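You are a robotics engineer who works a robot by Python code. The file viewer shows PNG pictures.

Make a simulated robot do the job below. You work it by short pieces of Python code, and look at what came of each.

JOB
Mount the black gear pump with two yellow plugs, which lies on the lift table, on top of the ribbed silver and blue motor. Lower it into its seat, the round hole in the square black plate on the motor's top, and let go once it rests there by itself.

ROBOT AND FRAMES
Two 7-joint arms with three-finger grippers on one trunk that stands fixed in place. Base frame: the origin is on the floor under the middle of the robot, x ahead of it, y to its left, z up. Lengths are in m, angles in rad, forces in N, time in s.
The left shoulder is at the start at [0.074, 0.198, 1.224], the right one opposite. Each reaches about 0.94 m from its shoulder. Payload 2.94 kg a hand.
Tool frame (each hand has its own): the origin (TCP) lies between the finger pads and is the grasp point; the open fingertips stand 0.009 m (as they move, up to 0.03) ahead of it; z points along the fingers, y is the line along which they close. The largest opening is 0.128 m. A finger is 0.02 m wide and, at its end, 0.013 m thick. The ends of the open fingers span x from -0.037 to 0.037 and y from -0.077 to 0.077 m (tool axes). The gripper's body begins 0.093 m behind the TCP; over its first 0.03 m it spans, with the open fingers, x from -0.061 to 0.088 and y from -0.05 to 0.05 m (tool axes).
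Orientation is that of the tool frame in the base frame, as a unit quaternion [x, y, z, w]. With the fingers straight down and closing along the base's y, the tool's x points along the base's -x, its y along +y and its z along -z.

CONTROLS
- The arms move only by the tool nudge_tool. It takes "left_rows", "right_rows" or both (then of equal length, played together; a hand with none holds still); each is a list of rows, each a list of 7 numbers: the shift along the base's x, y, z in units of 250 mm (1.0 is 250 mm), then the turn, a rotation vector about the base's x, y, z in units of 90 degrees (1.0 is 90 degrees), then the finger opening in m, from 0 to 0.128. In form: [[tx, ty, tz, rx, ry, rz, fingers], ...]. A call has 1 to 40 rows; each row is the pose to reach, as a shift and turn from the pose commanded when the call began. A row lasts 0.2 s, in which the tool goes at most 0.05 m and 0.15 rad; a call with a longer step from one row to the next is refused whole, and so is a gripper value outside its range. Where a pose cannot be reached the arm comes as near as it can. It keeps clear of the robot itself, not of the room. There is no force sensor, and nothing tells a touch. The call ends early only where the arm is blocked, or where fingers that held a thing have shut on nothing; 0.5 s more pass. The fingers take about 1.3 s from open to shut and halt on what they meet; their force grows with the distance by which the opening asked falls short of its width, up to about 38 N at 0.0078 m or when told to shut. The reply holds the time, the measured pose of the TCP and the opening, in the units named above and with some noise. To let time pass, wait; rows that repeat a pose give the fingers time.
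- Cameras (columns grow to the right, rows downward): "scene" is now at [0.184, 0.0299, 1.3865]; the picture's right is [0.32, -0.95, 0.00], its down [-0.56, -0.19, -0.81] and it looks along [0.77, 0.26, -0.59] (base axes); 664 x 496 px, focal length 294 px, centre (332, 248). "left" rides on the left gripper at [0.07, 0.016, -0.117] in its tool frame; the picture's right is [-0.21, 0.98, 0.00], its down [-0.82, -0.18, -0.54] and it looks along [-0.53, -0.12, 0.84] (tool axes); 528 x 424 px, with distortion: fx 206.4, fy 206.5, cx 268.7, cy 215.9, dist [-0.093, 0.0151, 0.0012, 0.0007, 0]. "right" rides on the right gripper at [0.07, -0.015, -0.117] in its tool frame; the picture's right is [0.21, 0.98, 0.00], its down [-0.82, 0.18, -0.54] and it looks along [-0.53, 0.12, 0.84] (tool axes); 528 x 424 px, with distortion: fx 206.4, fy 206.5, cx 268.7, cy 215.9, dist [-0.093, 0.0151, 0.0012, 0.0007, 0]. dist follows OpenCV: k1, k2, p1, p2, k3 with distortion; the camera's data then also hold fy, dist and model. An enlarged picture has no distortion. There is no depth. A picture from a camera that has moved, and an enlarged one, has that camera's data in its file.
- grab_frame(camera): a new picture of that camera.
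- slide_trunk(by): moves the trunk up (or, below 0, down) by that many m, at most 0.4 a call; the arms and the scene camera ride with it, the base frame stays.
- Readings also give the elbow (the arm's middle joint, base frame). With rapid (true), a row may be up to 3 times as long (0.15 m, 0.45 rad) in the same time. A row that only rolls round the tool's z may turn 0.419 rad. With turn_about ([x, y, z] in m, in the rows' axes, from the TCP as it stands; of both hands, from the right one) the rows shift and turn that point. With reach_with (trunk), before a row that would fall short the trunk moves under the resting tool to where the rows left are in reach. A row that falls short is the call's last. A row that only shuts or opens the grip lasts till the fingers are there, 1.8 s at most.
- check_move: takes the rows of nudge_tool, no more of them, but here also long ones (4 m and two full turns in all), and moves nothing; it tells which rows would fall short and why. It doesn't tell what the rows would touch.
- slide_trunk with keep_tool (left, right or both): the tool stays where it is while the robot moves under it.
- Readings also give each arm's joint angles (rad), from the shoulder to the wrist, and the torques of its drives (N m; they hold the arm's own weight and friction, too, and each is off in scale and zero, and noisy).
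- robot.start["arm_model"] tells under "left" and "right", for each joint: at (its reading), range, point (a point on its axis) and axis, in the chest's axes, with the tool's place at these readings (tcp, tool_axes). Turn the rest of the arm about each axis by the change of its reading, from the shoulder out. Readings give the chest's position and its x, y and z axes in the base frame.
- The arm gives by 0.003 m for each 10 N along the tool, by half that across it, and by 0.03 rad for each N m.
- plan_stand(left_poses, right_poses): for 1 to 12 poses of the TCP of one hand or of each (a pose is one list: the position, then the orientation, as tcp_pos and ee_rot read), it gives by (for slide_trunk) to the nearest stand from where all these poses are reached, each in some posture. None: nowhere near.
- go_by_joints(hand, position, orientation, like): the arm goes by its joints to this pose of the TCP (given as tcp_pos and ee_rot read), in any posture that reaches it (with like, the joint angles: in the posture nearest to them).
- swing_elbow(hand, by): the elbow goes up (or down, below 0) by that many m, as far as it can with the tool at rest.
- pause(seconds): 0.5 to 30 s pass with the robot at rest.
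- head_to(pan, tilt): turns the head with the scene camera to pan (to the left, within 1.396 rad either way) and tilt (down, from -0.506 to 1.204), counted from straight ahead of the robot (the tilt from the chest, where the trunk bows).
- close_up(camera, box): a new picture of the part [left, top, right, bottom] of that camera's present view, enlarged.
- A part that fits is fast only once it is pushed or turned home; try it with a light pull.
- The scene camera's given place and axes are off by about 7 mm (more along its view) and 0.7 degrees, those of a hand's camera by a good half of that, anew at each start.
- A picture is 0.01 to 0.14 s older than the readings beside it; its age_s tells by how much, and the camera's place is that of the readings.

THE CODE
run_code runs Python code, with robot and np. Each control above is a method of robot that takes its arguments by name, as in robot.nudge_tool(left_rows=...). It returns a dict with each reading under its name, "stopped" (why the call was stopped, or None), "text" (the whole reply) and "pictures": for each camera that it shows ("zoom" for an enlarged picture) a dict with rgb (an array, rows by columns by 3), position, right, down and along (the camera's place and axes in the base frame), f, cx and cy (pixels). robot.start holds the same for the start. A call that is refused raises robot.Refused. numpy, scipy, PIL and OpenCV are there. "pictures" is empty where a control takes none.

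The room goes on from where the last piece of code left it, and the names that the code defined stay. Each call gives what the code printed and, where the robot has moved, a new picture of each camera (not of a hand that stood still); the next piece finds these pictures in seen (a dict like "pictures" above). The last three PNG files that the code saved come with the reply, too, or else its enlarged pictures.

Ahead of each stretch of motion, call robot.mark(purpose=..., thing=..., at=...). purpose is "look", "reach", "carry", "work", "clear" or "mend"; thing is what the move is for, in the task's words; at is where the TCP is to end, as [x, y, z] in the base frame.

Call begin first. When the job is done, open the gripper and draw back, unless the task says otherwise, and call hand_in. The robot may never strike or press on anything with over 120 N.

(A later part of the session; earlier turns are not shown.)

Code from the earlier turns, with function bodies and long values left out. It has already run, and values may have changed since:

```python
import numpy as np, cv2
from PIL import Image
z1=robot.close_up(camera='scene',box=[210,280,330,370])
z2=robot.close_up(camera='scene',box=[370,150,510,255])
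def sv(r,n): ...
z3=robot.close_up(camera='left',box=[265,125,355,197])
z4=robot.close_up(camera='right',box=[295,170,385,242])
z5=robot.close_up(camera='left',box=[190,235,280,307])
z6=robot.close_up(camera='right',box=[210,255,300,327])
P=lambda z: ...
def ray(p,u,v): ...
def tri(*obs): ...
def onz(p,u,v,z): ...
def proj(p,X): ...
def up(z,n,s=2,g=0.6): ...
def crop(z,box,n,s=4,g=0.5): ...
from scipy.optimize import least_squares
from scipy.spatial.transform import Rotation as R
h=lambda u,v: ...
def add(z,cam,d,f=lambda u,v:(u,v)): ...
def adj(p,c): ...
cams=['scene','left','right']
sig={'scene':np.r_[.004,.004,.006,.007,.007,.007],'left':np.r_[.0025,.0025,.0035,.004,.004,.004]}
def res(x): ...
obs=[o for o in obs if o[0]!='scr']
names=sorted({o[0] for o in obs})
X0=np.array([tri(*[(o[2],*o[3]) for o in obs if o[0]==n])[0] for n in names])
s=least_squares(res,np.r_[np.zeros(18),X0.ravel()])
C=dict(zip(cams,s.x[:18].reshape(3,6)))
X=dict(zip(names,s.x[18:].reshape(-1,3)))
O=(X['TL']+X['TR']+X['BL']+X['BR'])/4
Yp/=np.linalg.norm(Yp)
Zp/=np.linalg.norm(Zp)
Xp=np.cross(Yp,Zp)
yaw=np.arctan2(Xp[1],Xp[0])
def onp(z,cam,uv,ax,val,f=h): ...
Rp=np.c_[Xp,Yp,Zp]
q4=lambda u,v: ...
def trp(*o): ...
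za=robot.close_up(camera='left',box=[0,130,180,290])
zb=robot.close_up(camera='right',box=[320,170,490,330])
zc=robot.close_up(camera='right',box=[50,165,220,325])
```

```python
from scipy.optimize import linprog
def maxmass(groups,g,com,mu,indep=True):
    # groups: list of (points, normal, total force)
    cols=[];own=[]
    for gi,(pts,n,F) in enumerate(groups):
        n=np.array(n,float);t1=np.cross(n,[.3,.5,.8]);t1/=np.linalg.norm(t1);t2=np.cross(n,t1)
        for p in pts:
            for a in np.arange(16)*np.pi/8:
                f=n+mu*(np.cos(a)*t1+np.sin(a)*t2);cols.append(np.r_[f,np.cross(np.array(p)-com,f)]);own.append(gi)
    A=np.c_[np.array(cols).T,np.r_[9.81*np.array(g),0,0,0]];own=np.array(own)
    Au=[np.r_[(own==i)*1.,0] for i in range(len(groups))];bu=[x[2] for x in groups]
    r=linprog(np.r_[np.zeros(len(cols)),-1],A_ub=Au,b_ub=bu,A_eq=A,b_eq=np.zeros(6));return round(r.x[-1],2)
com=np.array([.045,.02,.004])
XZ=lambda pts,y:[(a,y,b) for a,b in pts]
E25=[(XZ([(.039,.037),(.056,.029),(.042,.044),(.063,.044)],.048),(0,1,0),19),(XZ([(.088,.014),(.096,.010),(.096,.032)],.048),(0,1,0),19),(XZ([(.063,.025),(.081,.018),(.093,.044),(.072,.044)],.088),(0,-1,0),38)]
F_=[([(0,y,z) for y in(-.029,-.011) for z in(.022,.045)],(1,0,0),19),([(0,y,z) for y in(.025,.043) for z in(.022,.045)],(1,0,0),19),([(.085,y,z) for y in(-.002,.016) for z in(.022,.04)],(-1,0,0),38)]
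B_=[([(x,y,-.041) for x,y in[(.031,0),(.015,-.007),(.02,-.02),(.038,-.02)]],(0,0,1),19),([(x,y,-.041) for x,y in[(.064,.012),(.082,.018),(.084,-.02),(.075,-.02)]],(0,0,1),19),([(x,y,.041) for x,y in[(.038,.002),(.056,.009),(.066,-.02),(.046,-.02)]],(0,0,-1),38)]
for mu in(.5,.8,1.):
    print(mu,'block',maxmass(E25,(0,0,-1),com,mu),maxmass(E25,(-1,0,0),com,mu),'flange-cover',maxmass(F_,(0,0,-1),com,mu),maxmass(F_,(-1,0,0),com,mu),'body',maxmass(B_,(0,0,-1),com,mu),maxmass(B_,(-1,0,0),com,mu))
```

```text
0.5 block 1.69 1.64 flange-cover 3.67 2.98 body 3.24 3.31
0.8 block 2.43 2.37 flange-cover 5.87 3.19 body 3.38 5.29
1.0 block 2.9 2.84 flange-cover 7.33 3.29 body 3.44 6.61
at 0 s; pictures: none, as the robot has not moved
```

```python
st=robot.start
Tr=np.array(st['right_tcp_pos']);Rr=R.from_quat(st['right_ee_rot']).as_matrix()
def ont(z,uv,ax,val,T=Tr,Rm=Rr,f=h):
    o,d=ray(P(z),*f(*uv));o=Rm.T@(o-T);d=Rm.T@d
    return o+d*(val-o[ax])/d[ax]
print('cam in tool',Rr.T@(P(zc)['position']-Tr))
for n,uv in dict(tip_pad=(795,112),tip_back=(695,105),pad1_end=(705,205),k1c=(578,200),k1out=(503,212),pad2_a=(670,240),pad2_b=(508,410),k2c=(318,412),k2out=(203,440)).items(): print(n,ont(zc,uv,0,0.01))
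for n,uv in dict(tip_pad=(300,92),pad1_end=(420,190),k1c=(512,222),k1out=(578,245),pad2_a=(438,225),pad2_b=(630,395),k2c=(782,440),k2out=(878,490)).items(): print('two',n,ont(zb,uv,0,0.037))
def trw(*o):
    x,e=tri(*[(adj(P(z),C[c]),*uv) for z,c,uv in o]);return x,x-X['seat'],e
print('bolt R',trw((z2,'scene',(517,274)),(z5,'left',(86,196)),(z6,'right',(117,154))))
print('bolt L',trw((z2,'scene',(164,109)),(z5,'left',(404,301)),(z6,'right',(371,337))))
print('lug near',trw((z2,'scene',(268,357)),(z5,'left',(195,60)),(z6,'right',(327,53))))
print('lug left',trw((z2,'scene',(19,180)),(z5,'left',(471,188)),(z6,'right',(501,248))))
# ring inner edge: find height at which it is concentric with the seat
for dz in(-.008,-.012,-.016,-.02,-.024):
    r=[np.linalg.norm((onz(adj(P(z),C[c]),*uv,X['seat'][2]+dz)-X['seat'])[:2]) for z,c,uv in [(z2,'scene',(350,300)),(z2,'scene',(200,269)),(z2,'scene',(110,200)),(z2,'scene',(496,245)),(z5,'left',(260,123)),(z5,'left',(119,205)),(z5,'left',(402,230)),(z5,'left',(340,305)),(z6,'right',(280,120))]]
    print(dz,np.array(r))
def gripA(psi,d):
    s_,c_=np.sin(psi),np.cos(psi);ex=np.array([c_,-s_]);ez=np.array([-s_,-c_]);c0=np.array([.068,.015])
    def patch(x0,x1,Xv):
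        pts=np.array([c0+x*ex+z*ez for x in np.linspace(x0,x1,21) for z in np.linspace(d-.06,d,61)])
        pts=pts[(abs(pts[:,0]-.068)<.0195)&(abs(pts[:,1]-.015)<.0295)]
        hull=cv2.convexHull(pts.astype(np.float32))[:,0]
        return [(Xv,a,b) for a,b in hull]
    return [(patch(.018,.036,.097),(-1,0,0),19),(patch(-.036,-.018,.097),(-1,0,0),19),(patch(-.009,.009,.017),(1,0,0),38)]
for psi in(25,35,45,55):
    for d in(.01,.016):
        G=gripA(np.radians(psi),d);print(psi,d,[(maxmass(G,(0,0,-1),com,mu),maxmass(G,(-.707,0,-.707),com,mu),maxmass(G,(-1,0,0),com,mu)) for mu in(.5,.8,1)])
```

```text
cam in tool [ 0.0738 -0.017  -0.1182]
tip_pad [ 0.01   -0.0624  0.0023]
tip_back [ 0.01   -0.0738 -0.0011]
pad1_end [ 0.01   -0.0627 -0.0235]
k1c [ 0.01   -0.0743 -0.0269]
k1out [ 0.01   -0.0792 -0.0314]
pad2_a [ 0.01   -0.0629 -0.0311]
pad2_b [ 0.01   -0.0631 -0.058 ]
k2c [ 0.01   -0.075  -0.0612]
k2out [ 0.01   -0.0797 -0.0654]
two tip_pad [ 0.037   0.0545 -0.0026]
two pad1_end [ 0.037   0.0576 -0.0268]
two k1c [ 0.037   0.0664 -0.0303]
two k1out [ 0.037   0.0724 -0.0328]
two pad2_a [ 0.037   0.055  -0.0349]
two pad2_b [ 0.037   0.0571 -0.0598]
two k2c [ 0.037   0.0687 -0.0622]
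two k2out [ 0.037   0.0729 -0.0666]
bolt R (array([ 0.6994, -0.0674,  1.1395]), array([-0.0494, -0.0798, -0.0087]), [np.float64(0.5), np.float64(1.3), np.float64(1.1)])
bolt L (array([0.8164, 0.0772, 1.1394]), array([ 0.0676,  0.0649, -0.0089]), [np.float64(0.3), np.float64(0.1), np.float64(0.3)])
lug near (array([0.6316, 0.0147, 1.126 ]), array([-0.1172,  0.0023, -0.0222]), [np.float64(0.4), np.float64(0.4), np.float64(0.3)])
lug left (array([0.7518, 0.13  , 1.1237]), array([ 0.0029,  0.1177, -0.0245]), [np.float64(0.2), np.float64(0.1), np.float64(0.2)])
-0.008 [0.0938 0.0916 0.0824 0.0782 0.0867 0.076  0.0788 0.0684 0.0877]
-0.012 [0.0865 0.0844 0.0795 0.077  0.0828 0.0762 0.0782 0.0722 0.083 ]
-0.016 [0.0792 0.0773 0.0775 0.0768 0.0789 0.0766 0.0778 0.0762 0.0784]
-0.02 [0.072  0.0703 0.0764 0.0777 0.0749 0.0774 0.0778 0.0803 0.0737]
-0.024 [0.065  0.0635 0.0763 0.0796 0.071  0.0784 0.0779 0.0845 0.0691]
25 0.01 [(np.float64(1.83), np.float64(2.05), np.float64(2.57)), (np.float64(2.91), np.float64(2.9), np.float64(2.8)), (np.float64(3.63), np.float64(3.34), np.float64(2.92))]
25 0.016 [(np.float64(2.03), np.float64(2.23), np.float64(2.67)), (np.float64(3.24), np.float64(3.15), np.float64(2.89)), (np.float64(4.04), np.float64(3.57), np.float64(3.0))]
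35 0.01 [(np.float64(1.88), np.float64(2.06), np.float64(2.55)), (np.float64(3.03), np.float64(2.89), np.float64(2.79)), (np.float64(3.78), np.float64(3.32), np.float64(2.91))]
35 0.016 [(np.float64(2.08), np.float64(2.26), np.float64(2.73)), (np.float64(3.33), np.float64(3.17), np.float64(2.94)), (np.float64(4.16), np.float64(3.56), np.float64(3.04))]
45 0.01 [(np.float64(1.9), np.float64(2.05), np.float64(2.52)), (np.float64(3.06), np.float64(2.88), np.float64(2.77)), (np.float64(3.84), np.float64(3.31), np.float64(2.9))]
45 0.016 [(np.float64(2.1), np.float64(2.27), np.float64(2.73)), (np.float64(3.36), np.float64(3.16), np.float64(2.94)), (np.float64(4.2), np.float64(3.57), np.float64(3.04))]
55 0.01 [(np.float64(1.89), np.float64(2.04), np.float64(2.52)), (np.float64(3.03), np.float64(2.85), np.float64(2.77)), (np.float64(3.79), np.float64(3.29), np.float64(2.89))]
55 0.016 [(np.float64(2.09), np.float64(2.26), np.float64(2.73)), (np.float64(3.36), np.float64(3.13), np.float64(2.94)), (np.float64(4.2), np.float64(3.55), np.float64(3.04))]
at 0 s; pictures: none, as the robot has not moved
```

```python
from scipy.spatial.transform import Slerp
from scipy.interpolate import CubicSpline
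print('ring base',[Rp.T@(onz(adj(P(z1),C['scene']),*h(*uv),0.789)-O) for uv in [(300,165),(400,235),(560,262),(800,215)]])
print('foot',trw((z2,'scene',(308,403)),(z5,'left',(166,41))))
psi=np.radians(36);s_,c_=np.sin(psi),np.cos(psi)
Rpt=np.c_[[0,c_,-s_],[1,0,0],[0,-s_,-c_]]   # tool axes in pump frame
tpt=np.array([.057,.068,.015])+Rpt[:,2]*(0.012-0.026)
Rg=Rp@Rpt;Tg=O+Rp@tpt
al=np.radians(51.2);Zf=-np.array([np.cos(al),np.sin(al),0]);Xf=np.array([0,0,1.]);Rf=np.c_[Xf,np.cross(Zf,Xf),Zf]
Rs=Rf@Rpt;Ts=X['seat']+Rf@tpt
print(Tg,Rg,Ts,Rs,np.degrees(R.from_matrix(Rs@Rg.T).as_rotvec()))
cmd={'T':np.array(st['left_tcp_pos']),'R':R.from_quat(st['left_ee_rot']).as_matrix(),'g':0.128}
def row(T,Rm,g): return [float(v) for v in np.r_[(T-cmd['T'])/.25,R.from_matrix(Rm@cmd['R'].T).as_rotvec()/(np.pi/2),g]]
Tpre=Tg-0.11*Rg[:,2]
rows=[row(Tpre,Rg,.105),row(Tg,Rg,.105),row(Tg+[0,0,.08],Rg,.105),row(np.array([.53,.2,1.25]),Rs,.105),row(Ts+[0,0,.045],Rs,.105),row(Ts,Rs,.105),row(Ts-0.12*Rs[:,2],Rs,.105)]
r=robot.check_move(left_rows=rows);print(r)
print(robot.check_move(left_rows=rows[:2])['text'])
```

```text
ring base [array([ 0.2301,  0.0795, -0.0287]), array([ 0.1964,  0.0598, -0.0318]), array([ 0.173 ,  0.0248, -0.0348]), array([ 0.1669, -0.0339, -0.0375])]
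foot (array([ 0.626 , -0.0014,  1.1138]), array([-0.1228, -0.0138, -0.0344]), [np.float64(0.5), np.float64(0.5)])
[0.5297 0.3561 0.8558] [[-0.5452  0.755   0.3644]
 [ 0.5662  0.6522 -0.5041]
 [-0.6183 -0.0685 -0.783 ]] [0.6729 0.0396 1.2052] [[-0.2622  0.      0.965 ]
 [ 0.965   0.      0.2622]
 [ 0.      1.      0.    ]] [ 68.9827 -63.9719   9.6956]
{'stopped': None, 'text': 'left hand would fall short: row 1, 2, 3, 4, 5, 6, 7 (row 1: joint 6, 7 at its end (1 is at the shoulder); short by 0.195 m and 0.367 rad; another posture of the arm reaches the last pose; with reach_with the robot looks for a place from which the rows are in reach)', 'left hand would fall short': 'row 1, 2, 3, 4, 5, 6, 7 (row 1: joint 6, 7 at its end (1 is at the shoulder); short by 0.195 m and 0.367 rad; another posture of the arm reaches the last pose; with reach_with the robot looks for a place from which the rows are in reach)', 'pictures': {}}
left hand would fall short: row 1, 2 (row 1: joint 6, 7 at its end (1 is at the shoulder); short by 0.195 m and 0.367 rad; another posture of the arm reaches the last pose; with reach_with the robot looks for a place from which the rows are in reach)
at 0 s; pictures: scene
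```

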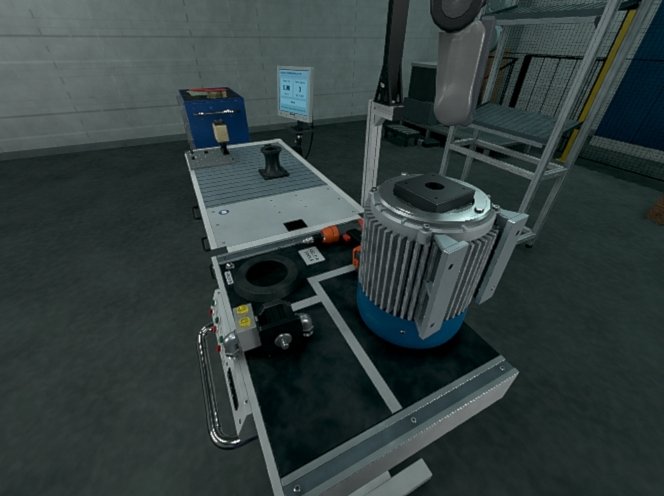

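```python
AM=st['arm_model']
def fk(q,side='left',rd=st,pts=False):
    m=AM[side];Rm=np.eye(3);t=np.zeros(3);Pp=[];Ax=[]
    for i in range(7):
        p=np.array(m['point'][i]);a=np.array(m['axis'][i]);a=a/np.linalg.norm(a)
        Pp.append(Rm@p+t);Ax.append(Rm@a)
        Ri=R.from_rotvec(a*(q[i]-m['at'][i])).as_matrix()
        t=Rm@(p-Ri@p)+t;Rm=Rm@Ri
    Rc=np.array(rd['chest axes']).T;tc=np.array(rd['chest position'])
    T=Rc@(Rm@np.array(m['tcp'])+t)+tc;Ro=Rc@Rm@np.array(m['tool_axes']).T
    if pts: return T,Ro,np.array(Pp)@Rc.T+tc,np.array(Ax)@Rc.T
    return T,Ro
q0=np.array(st['left_joint angles']);print(fk(q0,pts=True))
rng_=np.array(AM['left']['range'])
def ik(T,Rm,qi,w=0.002,side='left',rd=st,m=0.03):
    def f(q):
        t,r=fk(q,side,rd);return np.r_[t-T,0.3*R.from_matrix(r@Rm.T).as_rotvec(),w*(q-qi)]
    s=least_squares(f,np.clip(qi,rng_[:,0]+m+.001,rng_[:,1]-m-.001),bounds=(rng_[:,0]+m,rng_[:,1]-m),max_nfev=60)
    return s.x,np.linalg.norm(s.fun[:6])
rg=np.random.default_rng(0)
for nm,T,Rm in [('grasp',Tg,Rg),('seat',Ts,Rs)]:
    sols=[]
    for i in range(30):
        q,e=ik(T,Rm,rg.uniform(rng_[:,0],rng_[:,1]))
        if e<2e-3: sols.append(q)
    print(nm)
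    for q in sorted(sols,key=lambda q:(q[5]>0,q[2])): print(np.round(q,2),fk(q,pts=True)[2][3])
print(robot.plan_stand(left_poses=[list(map(float,np.r_[T,R.from_matrix(Rm).as_quat()])) for T,Rm in [(Tpre,Rg),(Tg,Rg),(Ts,Rs)]])['text'])
```

```text
(array([0.3532, 0.2143, 1.4555]), array([[-1.0001, -0.0001,  0.0007],
       [-0.0001,  1.    , -0.    ],
       [-0.0007, -0.    , -1.0001]]), array([[0.0643, 0.1256, 1.2258],
       [0.0738, 0.1979, 1.2236],
       [0.0825, 0.2635, 1.3105],
       [0.1243, 0.3971, 1.5257],
       [0.1987, 0.3518, 1.5961],
       [0.353 , 0.2143, 1.6936],
       [0.353 , 0.2143, 1.6386]]), array([[-0.1255, -0.9554, -0.2674],
       [ 0.9916, -0.1294, -0.0033],
       [-0.081 , -0.6004, -0.7956],
       [ 0.7352,  0.503 , -0.4545],
       [-0.6753,  0.6016, -0.4267],
       [ 0.6651,  0.7468,  0.0004],
       [-0.0007,  0.    ,  1.    ]]))
grasp
[ 0.32  1.31 -0.11  1.74  1.75 -0.89 -0.76] [0.1202 0.5434 1.1146]
[ 0.31  1.12  0.07  1.74  1.58 -1.1  -0.74] [0.1085 0.5198 1.0547]
[ 0.36  0.88  0.26  1.75  1.39 -1.35 -0.77] [0.1096 0.4756 0.9891]
[ 0.41  0.75  0.36  1.75  1.28 -1.49 -0.8 ] [0.1178 0.4439 0.9573]
[ 0.43  0.69  0.41  1.75  1.22 -1.56 -0.82] [0.1242 0.4262 0.943 ]
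[ 0.46  0.63  0.46  1.75  1.18 -1.62 -0.85] [0.1305 0.4109 0.9323]
[-1.05  2.26  0.6   1.65 -2.83 -0.41 -1.96] [0.2474 0.495  1.3165]
[ 2.09  0.47  2.54  1.76 -1.27 -1.48 -2.7 ] [0.4579 0.221  1.2625]
[ 2.09  0.47  2.54  1.76 -1.27 -1.48 -2.7 ] [0.4579 0.221  1.2626]
[ 2.04  1.62 -2.47  1.76  0.13  0.36  1.26] [0.2483 0.513  1.3153]
[ 1.45  1.71 -1.72  1.78 -0.46  0.39  1.77] [0.2084 0.5362 1.2772]
[ 1.3   1.71 -1.55  1.78 -0.55  0.41  1.85] [0.2015 0.5395 1.2693]
[ 0.31  1.19  0.01  1.74 -1.5   1.02  2.4 ] [0.1116 0.5303 1.0771]
[ 0.32  1.08  0.1   1.74 -1.59  1.13  2.4 ] [0.1077 0.5149 1.0453]
[ 0.32  1.07  0.11  1.74 -1.61  1.15  2.4 ] [0.1074 0.5121 1.0405]
[ 0.34  0.97  0.19  1.75 -1.68  1.25  2.39] [0.1072 0.4949 1.0137]
[ 0.58  0.43  0.65  1.76 -2.18  1.85  2.17] [0.1649 0.3461 0.902 ]
[ 0.68  0.31  0.78  1.76 -2.34  1.98  2.06] [0.1944 0.3025 0.8941]
[1.73 0.13 2.07 1.77 2.32 1.96 0.71] [0.4341 0.1465 1.1134]
[2.07 0.45 2.51 1.76 1.9  1.52 0.45] [0.4588 0.2135 1.2533]
[2.09 0.47 2.54 1.76 1.87 1.48 0.44] [0.4579 0.2211 1.2625]
seat
[ 2.8   0.46 -2.49  2.06  0.72 -1.51  1.12] [0.3582 0.1246 1.4968]
[ 2.8   0.46 -2.48  2.06  0.71 -1.52  1.11] [0.3594 0.1268 1.496 ]
[ 2.34  0.81 -1.92  2.07  0.35 -1.83  0.59] [0.4257 0.2651 1.3807]
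[ 1.54  0.7  -0.98  2.07 -0.3  -1.85 -0.27] [0.4222 0.3044 1.1249]
[ 1.46  0.65 -0.88  2.06 -0.38 -1.82 -0.37] [0.4142 0.2952 1.0959]
[ 1.42  0.61 -0.83  2.06 -0.42 -1.8  -0.43] [0.4085 0.2883 1.0789]
[ 1.35  0.54 -0.74  2.06 -0.5  -1.75 -0.53] [0.3961 0.2721 1.0478]
[ 1.22  0.37 -0.57  2.05 -0.64 -1.62 -0.73] [0.3668 0.2305 0.9957]
[ 1.11  0.14 -0.4   2.05 -0.77 -1.45 -0.93] [0.3254 0.1677 0.9528]
[ 1.07  0.03 -0.32  2.04 -0.82 -1.35 -1.02] [0.3042 0.1343 0.9408]
[ 0.99 -0.37 -0.07  2.04 -0.95 -1.01 -1.32] [0.2323 0.0162 0.9447]
[ 2.84  0.41 -2.54  2.05 -2.39  1.47 -1.97] [0.3481 0.1059 1.5024]
[ 1.48  0.66 -0.9   2.06  2.78  1.83  2.79] [0.4159 0.2972 1.1015]
[ 1.29  0.46 -0.66  2.06  2.58  1.7   2.52] [0.3839 0.2552 1.0232]
[ 1.28  0.45 -0.65  2.06  2.57  1.69  2.51] [0.382  0.2523 1.0196]
[ 1.07  0.03 -0.33  2.04  2.32  1.36  2.12] [0.305  0.1355 0.9412]
[ 1.07  0.02 -0.32  2.04  2.31  1.35  2.11] [0.3024 0.1315 0.9401]
[ 0.99 -0.37 -0.07  2.04  2.19  1.01  1.82] [0.2323 0.0162 0.9447]
[ 0.99 -0.37 -0.07  2.04  2.19  1.01  1.82] [0.2323 0.0162 0.9447]
[ 0.99 -0.37 -0.07  2.04  2.19  1.01  1.82] [0.2323 0.0162 0.9447]
[ 0.99 -0.37 -0.07  2.04  2.19  1.01  1.82] [0.2323 0.0162 0.9447]
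by: 0.0
at 0 s; pictures: scene
```

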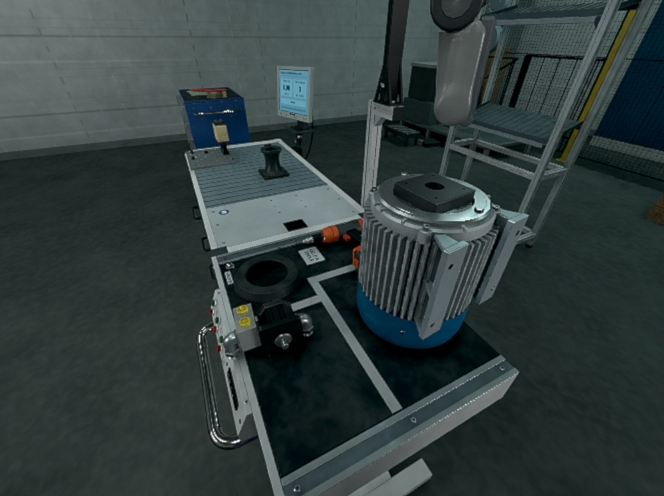

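```python
def seatpose(al):
    Zf=-np.array([np.cos(al),np.sin(al),0]);Rf=np.c_[Xf,np.cross(Zf,Xf),Zf];return Rf
Rf2=seatpose(np.radians(-38.8));Rs2=Rf2@Rpt;Ts2=X['seat']+Rf2@tpt
print(Ts2,np.degrees(R.from_matrix(Rs2@Rg.T).as_rotvec()))
qg,_=ik(Tg,Rg,np.array([0.32,1.31,-0.11,1.74,1.75,-0.89,-0.76]))
for Tt,Rt in[(Ts,Rs),(Ts2,Rs2)]:
    q=qg.copy();sl=Slerp([0,1],R.from_matrix([Rg,Rt]))
    for u in np.linspace(0,1,21):
        q,e=ik(Tg+(Tt+[0,0,.04]-Tg)*u,sl(u).as_matrix(),q)
        if round(u*20)%4==0: print(round(u,2),np.round(q,2),round(e,4),fk(q,pts=True)[2][3])
Tpre=Tg-0.10*Rg[:,2]
for seed in([0.32,1.31,-0.11,1.74,1.75,-0.89,-0.76],[0.31,1.12,0.07,1.74,1.58,-1.1,-0.74],[0.41,0.75,0.36,1.75,1.28,-1.49,-0.8],[0.4,1.55,-0.4,1.9,2.0,-0.6,-0.8]):
    qp,e=ik(Tpre,Rg,np.array(seed));print('pre',np.round(qp,2),e)
    for u in np.linspace(0,1,6):
        T,Rm=fk(q0+(qp-q0)*u);d=(Tpre-cmd['T']);d/=np.linalg.norm(d)
        print('   ',T,Rm[:,2],round(np.linalg.norm(np.cross(T-cmd['T'],d)),3))
```

```text
[0.7761 0.0883 1.2052] [  3.7605 -99.78   -58.2463]
0.0 [ 0.32  1.31 -0.11  1.74  1.75 -0.89 -0.76] 0.0 [0.12   0.5431 1.1139]
0.2 [ 0.42  1.37 -0.13  2.1   1.16 -0.88 -0.2 ] 0.0 [0.1426 0.5457 1.1359]
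0.4 [ 0.74  1.25 -0.29  2.3   0.7  -1.26  0.05] 0.0 [0.2133 0.5162 1.1077]
0.6 [ 1.12  1.06 -0.55  2.35  0.36 -1.64  0.03] 0.0 [0.3117 0.4515 1.0974]
0.8 [ 1.42  0.88 -0.8   2.26  0.06 -1.85 -0.1 ] 0.0 [0.3891 0.3746 1.1245]
1.0 [ 1.67  0.75 -1.01  2.08 -0.17 -1.89 -0.24] 0.0 [0.434  0.3067 1.1723]
0.0 [ 0.32  1.31 -0.11  1.74  1.75 -0.89 -0.76] 0.0 [0.12   0.5431 1.1139]
0.2 [ 0.4   1.26 -0.04  1.83  1.73 -0.82 -0.99] 0.0 [0.1353 0.5353 1.0981]
0.4 [ 0.57  1.15 -0.02  1.81  1.77 -0.82 -1.31] 0.0 [0.1757 0.5134 1.0694]
0.6 [ 0.8   1.01 -0.03  1.7   1.83 -0.89 -1.69] 0.0 [0.2411 0.472  1.046 ]
0.8 [ 1.08  0.85 -0.04  1.47  1.92 -1.03 -2.13] 0.0 [0.3227 0.4104 1.051 ]
1.0 [ 1.42  0.7  -0.05  1.06  1.99 -1.25 -2.62] 0.0 [0.4053 0.3325 1.1089]
pre [ 0.05  1.36  0.29  1.8   1.87 -1.05 -0.82] 1.4437863062190448e-05
    [0.3532 0.2143 1.4555] [ 0.0007 -0.     -1.0001] 0.001
    [0.419  0.1314 1.4727] [ 0.0143 -0.802  -0.5973] 0.104
    [0.5393 0.194  1.5453] [ 0.3582 -0.9198  0.1601] 0.203
    [0.6716 0.3833 1.4484] [ 0.869  -0.4058  0.2832] 0.332
    [0.6675 0.4896 1.1617] [ 0.9237 -0.1214 -0.3635] 0.265
    [0.4932 0.4065 0.9341] [ 0.3644 -0.5041 -0.783 ] 0.0
pre [ 0.14  1.19  0.36  1.8   1.72 -1.23 -0.77] 8.2915163420147e-06
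    [0.3532 0.2143 1.4555] [ 0.0007 -0.     -1.0001] 0.001
    [0.4232 0.137  1.4837] [ 0.0664 -0.8216 -0.5662] 0.103
    [0.5393 0.2188 1.5662] [ 0.4115 -0.8821  0.2294] 0.21
    [0.664  0.4223 1.4632] [ 0.8917 -0.3078  0.3318] 0.347
    [0.6608 0.514  1.1647] [ 0.9324 -0.0607 -0.3565] 0.274
    [0.4932 0.4065 0.9341] [ 0.3645 -0.5041 -0.783 ] 0.0
pre [ 0.34  0.86  0.55  1.82  1.43 -1.63 -0.77] 4.708049515697882e-06
    [0.3532 0.2143 1.4555] [ 0.0007 -0.     -1.0001] 0.001
    [0.4279 0.1476 1.5124] [ 0.1671 -0.8606 -0.4811] 0.101
    [0.5287 0.2762 1.6179] [ 0.4901 -0.7708  0.4071] 0.232
    [0.6369 0.5121 1.4933] [ 0.9    -0.0594  0.432 ] 0.39
    [0.6412 0.567  1.1654] [ 0.9289  0.0797 -0.3617] 0.294
    [0.4932 0.4065 0.9341] [ 0.3645 -0.5041 -0.783 ] 0.0
pre [-0.06  1.55  0.21  1.79  2.08 -0.85 -0.92] 3.2243246013472285e-05
    [0.3532 0.2143 1.4555] [ 0.0007 -0.     -1.0001] 0.001
    [0.4131 0.124  1.463 ] [-0.0476 -0.7829 -0.6203] 0.107
    [0.5375 0.1686 1.5268] [ 0.293  -0.9502  0.1058] 0.2
    [0.6786 0.345  1.4322] [ 0.839  -0.4905  0.2355] 0.32
    [0.6734 0.4648 1.1548] [ 0.9077 -0.1764 -0.3809] 0.256
    [0.4932 0.4065 0.9341] [ 0.3644 -0.5041 -0.783 ] 0.0
at 0 s; pictures: none, as the robot has not moved
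```

```python
Tpre=Tg-0.16*Rg[:,2]
qp,e=ik(Tpre,Rg,np.array([0.2,1.45,0.0,1.8,1.87,-0.9,-0.82]));print(qp,e,fk(qp,pts=True)[2][3])
L=lambda v:[float(x) for x in v]
robot.mark(purpose='reach',thing='black gear pump with two yellow plugs',at=L(Tg))
try:
    r=robot.go_by_joints(hand='left',position=L(Tpre),orientation=L(R.from_matrix(Rg).as_quat()),like=L(qp))
    print(r['text']);cmd['T']=Tpre.copy();cmd['R']=Rg.copy()
except robot.Refused as ex: print('refused',ex)
```

```text
[-0.1002  1.3711  0.517   1.7965  1.9458 -1.1554 -0.8493] 1.666470508390771e-05 [0.0471 0.5589 1.1688]
time: 5.2
left_tcp_pos: [0.4711, 0.4378, 0.9807]
left_ee_rot: [0.382, 0.863, -0.165, 0.287]
left_opening: 0.1279
left_joint angles: [-0.101, 1.368, 0.513, 1.796, 1.944, -1.148, -0.853]
left_joint torques: [5.27, 18.02, 12.13, 1.4, 0.64, 0.62, -0.22]
left_elbow: [0.0437, 0.5595, 1.1675]
right_tcp_pos: [0.3357, -0.0436, 1.3702]
right_ee_rot: [0.0, 1.0, 0.001, -0.001]
right_opening: 0.128
right_joint angles: [2.45, 1.047, -0.867, 1.92, -0.757, 2.007, -1.401]
right_joint torques: [18.81, 4.16, 7.67, -8.04, 0.14, -0.08, 0.17]
right_elbow: [0.364, -0.3368, 1.4458]
trunk travel left (down, up): [-0.442, 0.105]
chest position: [0.046, -0.0002, 1.2354]
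chest axes: [[0.9058, 0.0, -0.4238], [0.0, 1.0, 0.0], [0.4238, 0.0, 0.9058]]
head pan, tilt: [0.323, 0.63]
at 5 s; pictures: scene, left
```

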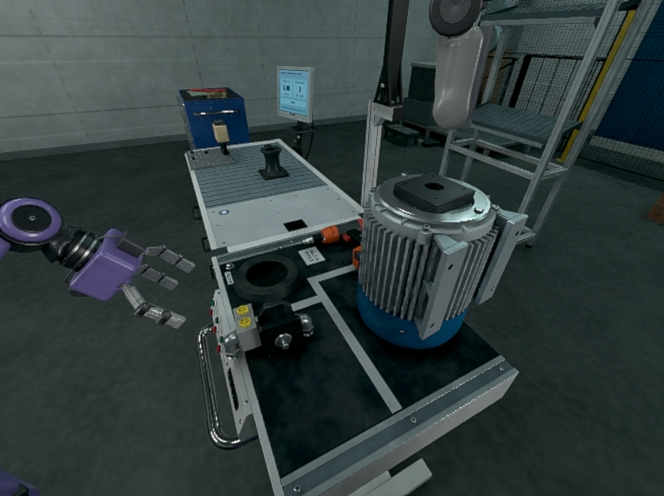

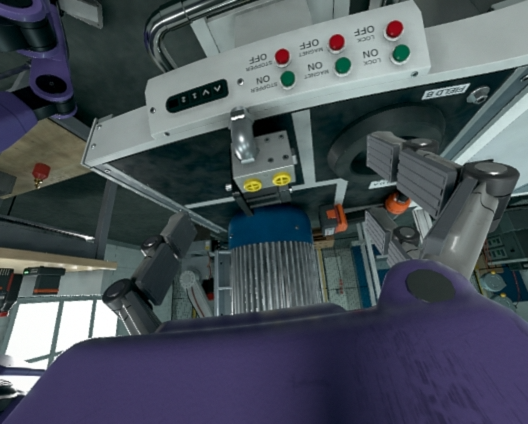

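```python
r1=r
z7=robot.close_up(camera='left',box=[190,100,335,220])
def box(x0,x1,y0,y1,z0,z1):
    c=np.array([[x,y,z] for x in(x0,x1) for y in(y0,y1) for z in(z0,z1)])
    return [(c[i],c[j]) for i in range(8) for j in range(i) if bin(i^j).count('1')==1]
blk=box(.017,.097,.048,.088,-.015,.045);flg=box(0,.012,-.046,.046,-.046,.046)
def draw(p,sets,n,s=2,g=0.6):
    im=cv2.resize((255*(p['rgb']/255.)**g).astype(np.uint8),None,fx=s,fy=s,interpolation=cv2.INTER_CUBIC)
    for edges,T,Rm,col in sets:
        for a,b in edges:
            uv=(proj(p,T+np.linspace(a,b,6)@Rm.T)+.5)*s-.5
            cv2.polylines(im,[np.round(uv*16).astype(np.int32)],False,col,1,cv2.LINE_AA,4)
    Image.fromarray(im).save(n)
draw(adj(P(z7),C['left']),[(blk+flg,O,Rp,(255,0,0))],'b.png');up(z7,'a.png')
z8=robot.close_up(camera='scene',box=[50,210,230,345]);up(z8,'c.png')
print(robot.check_move(left_rows=[row(Tg,Rg,.105),row(Tg+[0,0,.08],Rg,.105),row(np.array([.62,.28,1.25]),Rs2,.105),row(Ts2+[0,0,.045],Rs2,.105),row(Ts2,Rs2,.105),row(Ts2-0.14*Rs2[:,2],Rs2,.105)])['text'])
```

```text
every row is in reach
at 5 s; pictures: scene, b.png, a.png, c.png
```

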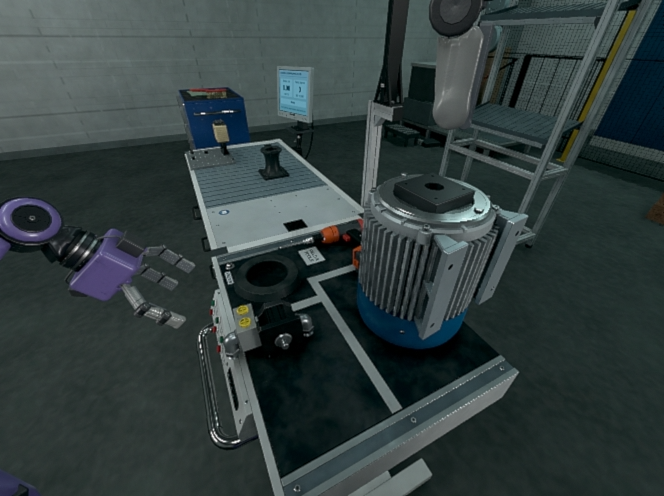

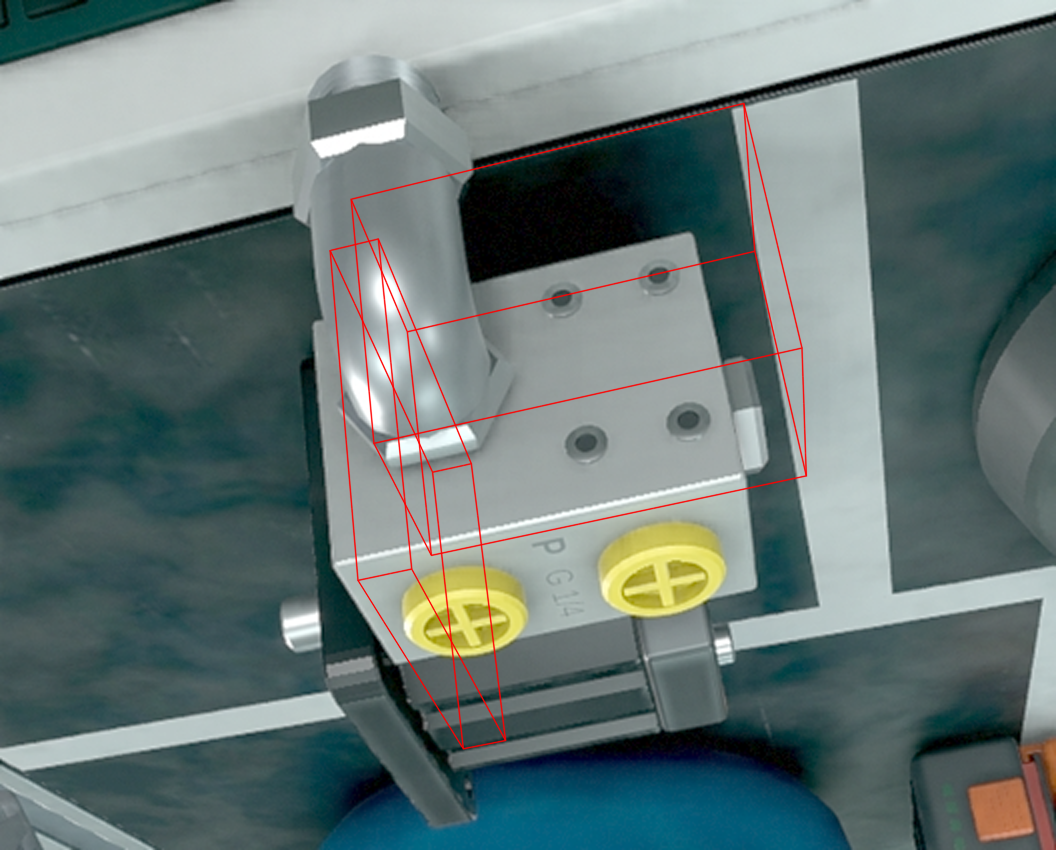

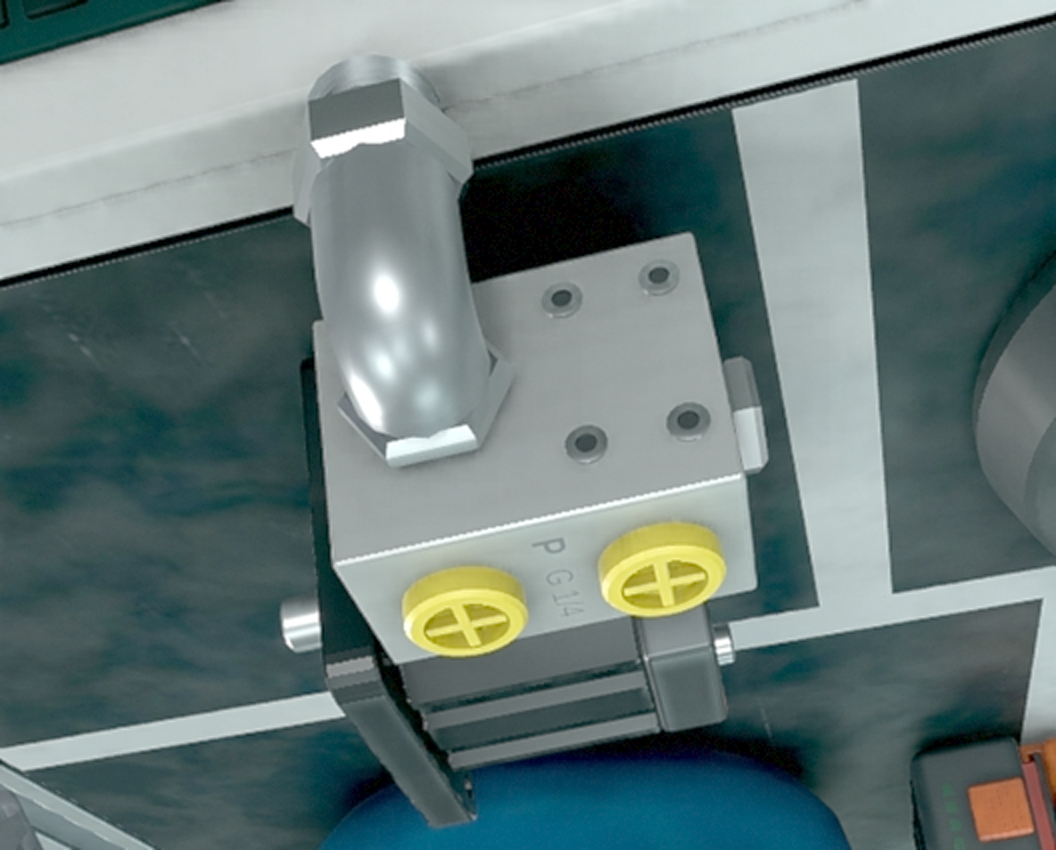

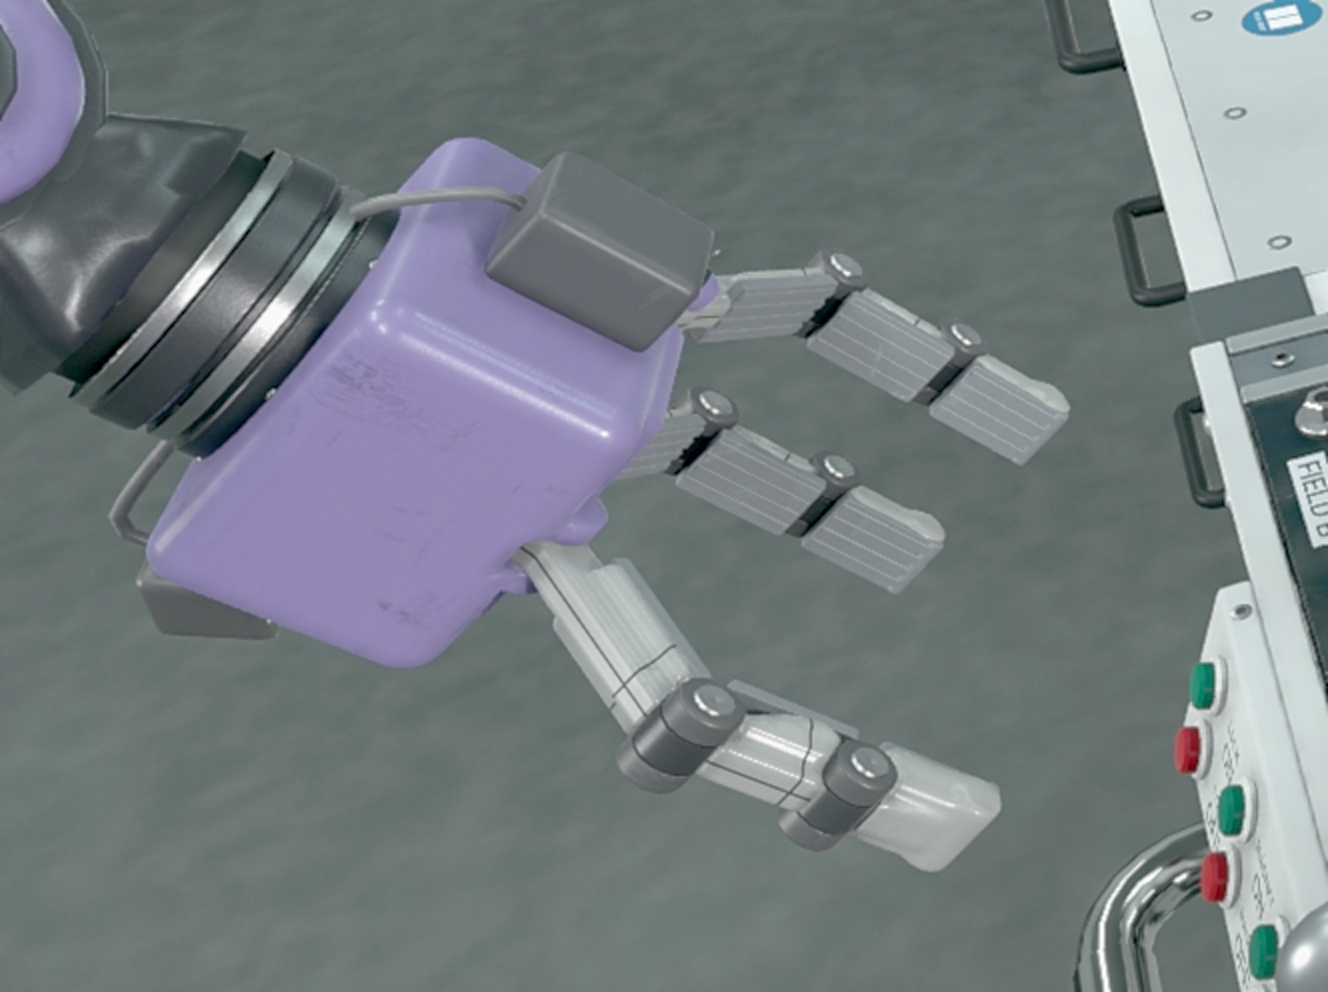

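```python
add(z7,'left',dict(p1=(466,622),p2=(664,578),bFL=(333,566),bBL=(744,474),bBR=(757,588),bFR=(394,666),bFLd=(313,323),cFL=(648,657),cBL=(713,645),cFR=(664,731),cBR=(724,719),t1=(892,592),t2=(818,606)),h)
s=least_squares(res,s.x)
def report():
    global C,X,O,Xp,Yp,Zp,Rp
    C=dict(zip(cams,s.x[:18].reshape(3,6)));X=dict(zip(names,s.x[18:18+3*len(names)].reshape(-1,3)))
    print(C,np.sqrt(np.mean(s.fun**2)))
    O=(X['TL']+X['TR']+X['BL']+X['BR'])/4
    Yp=X['TL']+X['BL']-X['TR']-X['BR'];Yp/=np.linalg.norm(Yp)
    Zp=X['TL']+X['TR']-X['BL']-X['BR'];Zp-=Yp*(Zp@Yp);Zp/=np.linalg.norm(Zp);Xp=np.cross(Yp,Zp);Rp=np.c_[Xp,Yp,Zp]
    print(O,Xp,Yp,Zp)
    for n in names: print(n,X[n],Rp.T@(X[n]-O))
report()
for z,rd in[(z3,st),(z7,r1)]:
    Rm=R.from_quat(rd['left_ee_rot']).as_matrix();p=P(z);print(Rm.T@(p['position']-rd['left_tcp_pos']),Rm.T@p['right'],Rm.T@p['along'],p['f'])
```

```text
{'scene': array([-0.0013, -0.0023,  0.002 ,  0.0011,  0.0009, -0.0089]), 'left': array([-0.0034, -0.0002,  0.0009,  0.0002, -0.0044,  0.0008]), 'right': array([ 0.0024, -0.0003, -0.0026, -0.0025,  0.006 ,  0.0035])} 0.465138198605281
[0.5254 0.2531 0.8602] [ 0.7551  0.6513 -0.0751] [-0.6549  0.7548 -0.0381] [0.0318 0.0779 0.9965]
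BL [0.4999 0.2778 0.8225] [-0.0003  0.0368 -0.0365]
BR [0.5489 0.2223 0.8245] [ 0.0003 -0.0372 -0.0373]
TL [0.5026 0.284  0.8951] [0.0003 0.037  0.0365]
TR [0.5503 0.2282 0.8988] [-0.0003 -0.0366  0.0373]
bBL [0.5406 0.3809 0.8928] [0.0923 0.0853 0.0429]
bBR [0.5665 0.3511 0.8946] [0.0923 0.0458 0.0432]
bFL [0.4835 0.3313 0.8987] [0.0164 0.0851 0.0431]
bFLd [0.4818 0.3267 0.8423] [ 0.0164  0.0848 -0.0135]
bFR [0.5087 0.3019 0.901 ] [0.0161 0.0463 0.0439]
cBL [0.5759 0.3237 0.8932] [0.0816 0.019  0.0399]
cBR [0.6009 0.2941 0.8951] [ 0.0811 -0.0198  0.0404]
cFL [0.5646 0.3147 0.8942] [0.0672 0.0195 0.0399]
cFR [0.5891 0.2848 0.8967] [ 0.066  -0.0192  0.0408]
h1 [0.682  0.0081 1.1595] [-0.0638 -0.2988  0.2841]
h2 [0.7281 0.0653 1.1593] [ 0.0083 -0.2858  0.2899]
h3 [0.7849 0.0192 1.1593] [ 0.0211 -0.3579  0.2881]
h4 [ 0.7392 -0.0379  1.1594] [-0.0506 -0.371   0.2822]
p1 [0.511  0.3296 0.9034] [0.0357 0.0656 0.0485]
p2 [0.5404 0.3549 0.9002] [0.0746 0.0656 0.0482]
sF [0.6022 0.2684 0.876 ] [ 0.0668 -0.0393  0.0193]
seat [0.7334 0.0135 1.1594] [-0.0214 -0.3284  0.2861]
t1 [0.7155 0.2489 0.8128] [ 0.1444 -0.1258 -0.0416]
t2 [0.6982 0.2308 0.8125] [ 0.1196 -0.1281 -0.0438]
tip [0.5099 0.2398 0.861 ] [-0.0204  0.0002 -0.0007]
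[ 0.072   0.0149 -0.1162] [-0.2162  0.9764  0.0007] [-0.5262 -0.1172  0.8423] 1163.6
[ 0.07    0.0138 -0.1182] [-0.2146  0.9767  0.0007] [-0.5276 -0.1165  0.8415] 698.4
at 5 s; pictures: none, as the robot has not moved
```

```python
for i in range(4):
    g=robot.grab_frame(camera='left');p=g['pictures']['left'];print(p['position'],p['along'],[ (k,g[k]) for k in g if 'left_tcp' in k])
print(P(z7)['position'],P(z8)['position'],P(z8)['along'])
z9=robot.close_up(camera='left',box=[345,115,525,275]);up(z9,'a.png')
z10=robot.close_up(camera='left',box=[85,195,235,325]);up(z10,'b.png')
for Yv in(.066,.072,.077): print(Yv,[onp(z7,'left',uv,1,Yv) for uv in[(724,361),(750,357),(733,410),(761,405),(768,466),(745,473)]])
print('screws',[onp(z7,'left',uv,1,.085) for uv in[(561,299),(658,276),(586,443),(688,420),(692,232)]])
print('nut',[onp(z7,'left',uv,1,.09) for uv in[(338,405),(385,447),(473,428),(510,362)]])
print('nut2',[onp(z7,'left',uv,1,.105) for uv in[(293,205),(472,165),(375,55)]])
```

```text
[0.3998 0.5459 1.0286] [ 0.5096 -0.798  -0.3217] []
[0.3998 0.5459 1.0286] [ 0.5096 -0.798  -0.3217] []
[0.3998 0.5459 1.0286] [ 0.5096 -0.798  -0.3217] []
[0.3998 0.5459 1.0286] [ 0.5096 -0.798  -0.3217] []
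[0.3998 0.5459 1.0286] [0.1836 0.0298 1.3876] [ 0.7661  0.2562 -0.5895]
0.066 [array([0.0943, 0.066 , 0.0028]), array([0.0994, 0.066 , 0.0033]), array([0.094 , 0.066 , 0.0147]), array([0.0995, 0.066 , 0.015 ]), array([0.0982, 0.066 , 0.0291]), array([0.0937, 0.066 , 0.0296])]
0.072 [array([0.0939, 0.072 , 0.0075]), array([0.0989, 0.072 , 0.008 ]), array([0.0936, 0.072 , 0.0192]), array([0.099 , 0.072 , 0.0195]), array([0.0977, 0.072 , 0.0332]), array([0.0933, 0.072 , 0.0336])]
0.077 [array([0.0936, 0.077 , 0.0115]), array([0.0985, 0.077 , 0.0119]), array([0.0933, 0.077 , 0.0229]), array([0.0985, 0.077 , 0.0232]), array([0.0973, 0.077 , 0.0366]), array([0.093, 0.077, 0.037])]
screws [array([ 0.0656,  0.085 , -0.0048]), array([ 0.0844,  0.085 , -0.0048]), array([0.0657, 0.085 , 0.0288]), array([0.0846, 0.085 , 0.0288]), array([ 0.0924,  0.085 , -0.0132])]
nut [array([0.0214, 0.09  , 0.0118]), array([0.0295, 0.09  , 0.0236]), array([0.0462, 0.09  , 0.0238]), array([0.0547, 0.09  , 0.0112])]
nut2 [array([ 0.0205,  0.105 , -0.023 ]), array([ 0.0549,  0.105 , -0.0218]), array([ 0.0392,  0.105 , -0.0553])]
at 5 s; pictures: a.png, b.png
```

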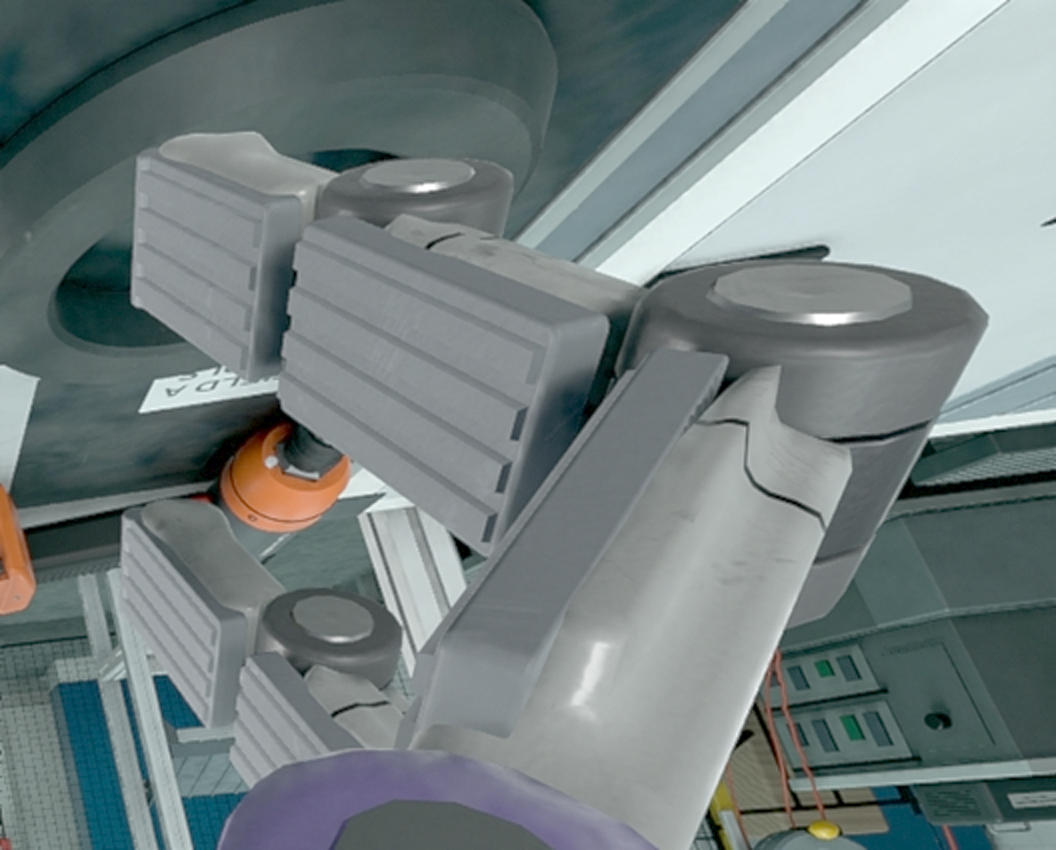

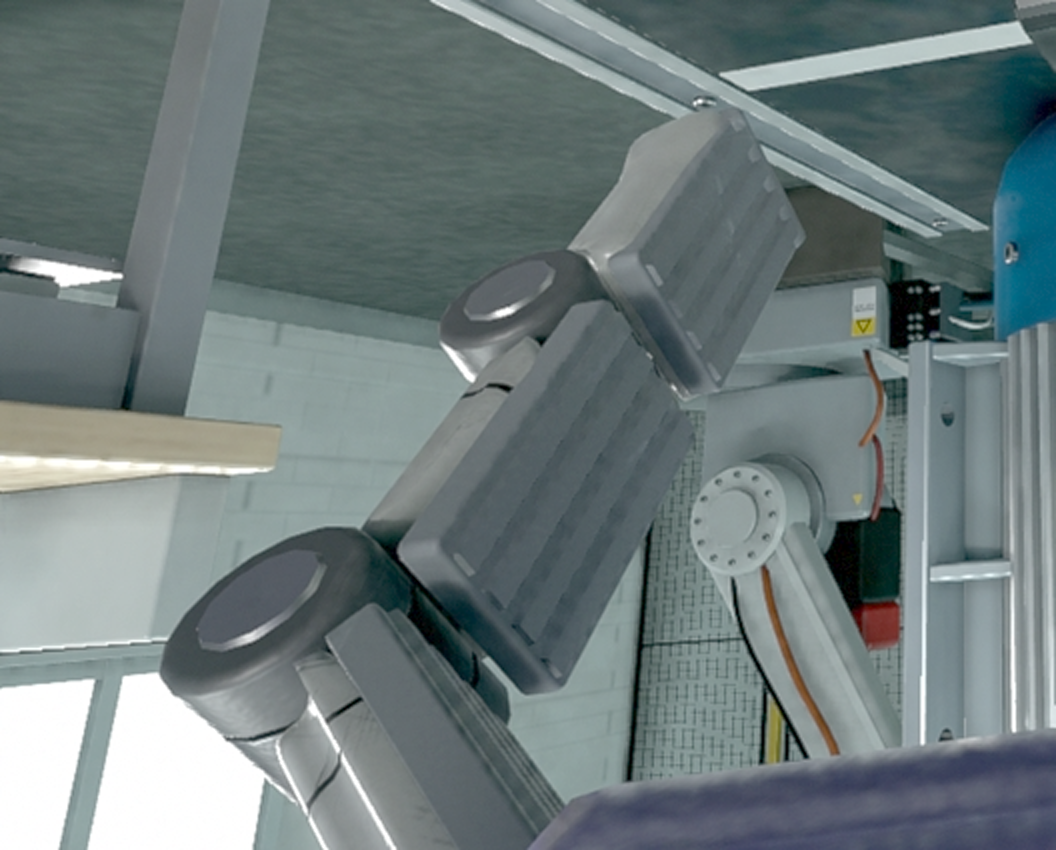

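```python
# nominal camera in tool
ct=np.array([0.0705,0.0155,-0.117]);Mt=np.c_[[-0.2154,0.9765,0.0007],[0,0,0],[-0.5269,-0.1168,0.8419]]
Mt[:,2]/=np.linalg.norm(Mt[:,2]);Mt[:,0]-=Mt[:,2]*(Mt[:,0]@Mt[:,2]);Mt[:,0]/=np.linalg.norm(Mt[:,0]);Mt[:,1]=np.cross(Mt[:,2],Mt[:,0])
def intool(p):
    q=dict(p);q['position']=ct;q['right'],q['down'],q['along']=Mt.T;return q
fo=[(z9,(137,152),1,1,0),(z9,(133,303),1,-1,0),(z9,(124,513),-1,1,0),(z9,(120,607),-1,-1,0),(z10,(742,116),0,1,0),(z10,(804,238),0,-1,0),
(z9,(268,205),1,1,1),(z9,(246,378),1,-1,1),(z9,(222,620),-1,1,1),(z9,(207,727),-1,-1,1),(z10,(637,255),0,1,1),(z10,(721,388),0,-1,1),
(z9,(552,333),1,1,2),(z9,(490,557),1,-1,2),(z10,(437,547),0,1,2),(z10,(562,688),0,-1,2)]
def fres(c,g,w=3.):
    r=[(g-[.009,-.018,-.055,.027,.0098,.064])/[.0007,.01,.01,.0005,.0005,.0004]]
    for z,uv,f,e,k in fo:
        Xk=[f*g[3]+e*g[4],g[5] if f else -g[5],g[k]];r.append((proj(adj(intool(P(z)),c),Xk)[0]-h(*uv))/w)
    return np.concatenate(r)
sf=least_squares(lambda x:np.r_[x[:6]/sig['left'],fres(x[:6],x[6:])],np.r_[np.zeros(6),.009,-.018,-.055,.027,.01,.064])
print(sf.x,np.round(sf.fun,1))
```

```text
[-0.0043  0.0006 -0.      0.0043 -0.0016  0.0005  0.009  -0.0195 -0.0557
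  0.0267  0.0094  0.0641] [-1.7  0.3 -0.   1.1 -0.4  0.1  0.1 -0.1 -0.1 -0.5 -0.7  0.2  1.2 -0.3
  0.8 -1.3  0.7 -0.3  0.7  0.1 -1.1 -1.3 -1.  -1.2 -0.5 -0.1 -0.   0.
 -0.6  0.6 -0.   0.4  0.1 -0.1 -0.3  0.1 -0.4 -0.1 -0.9  0.7  0.7  0.4
  0.6  1.2]
at 5 s; pictures: none, as the robot has not moved
```

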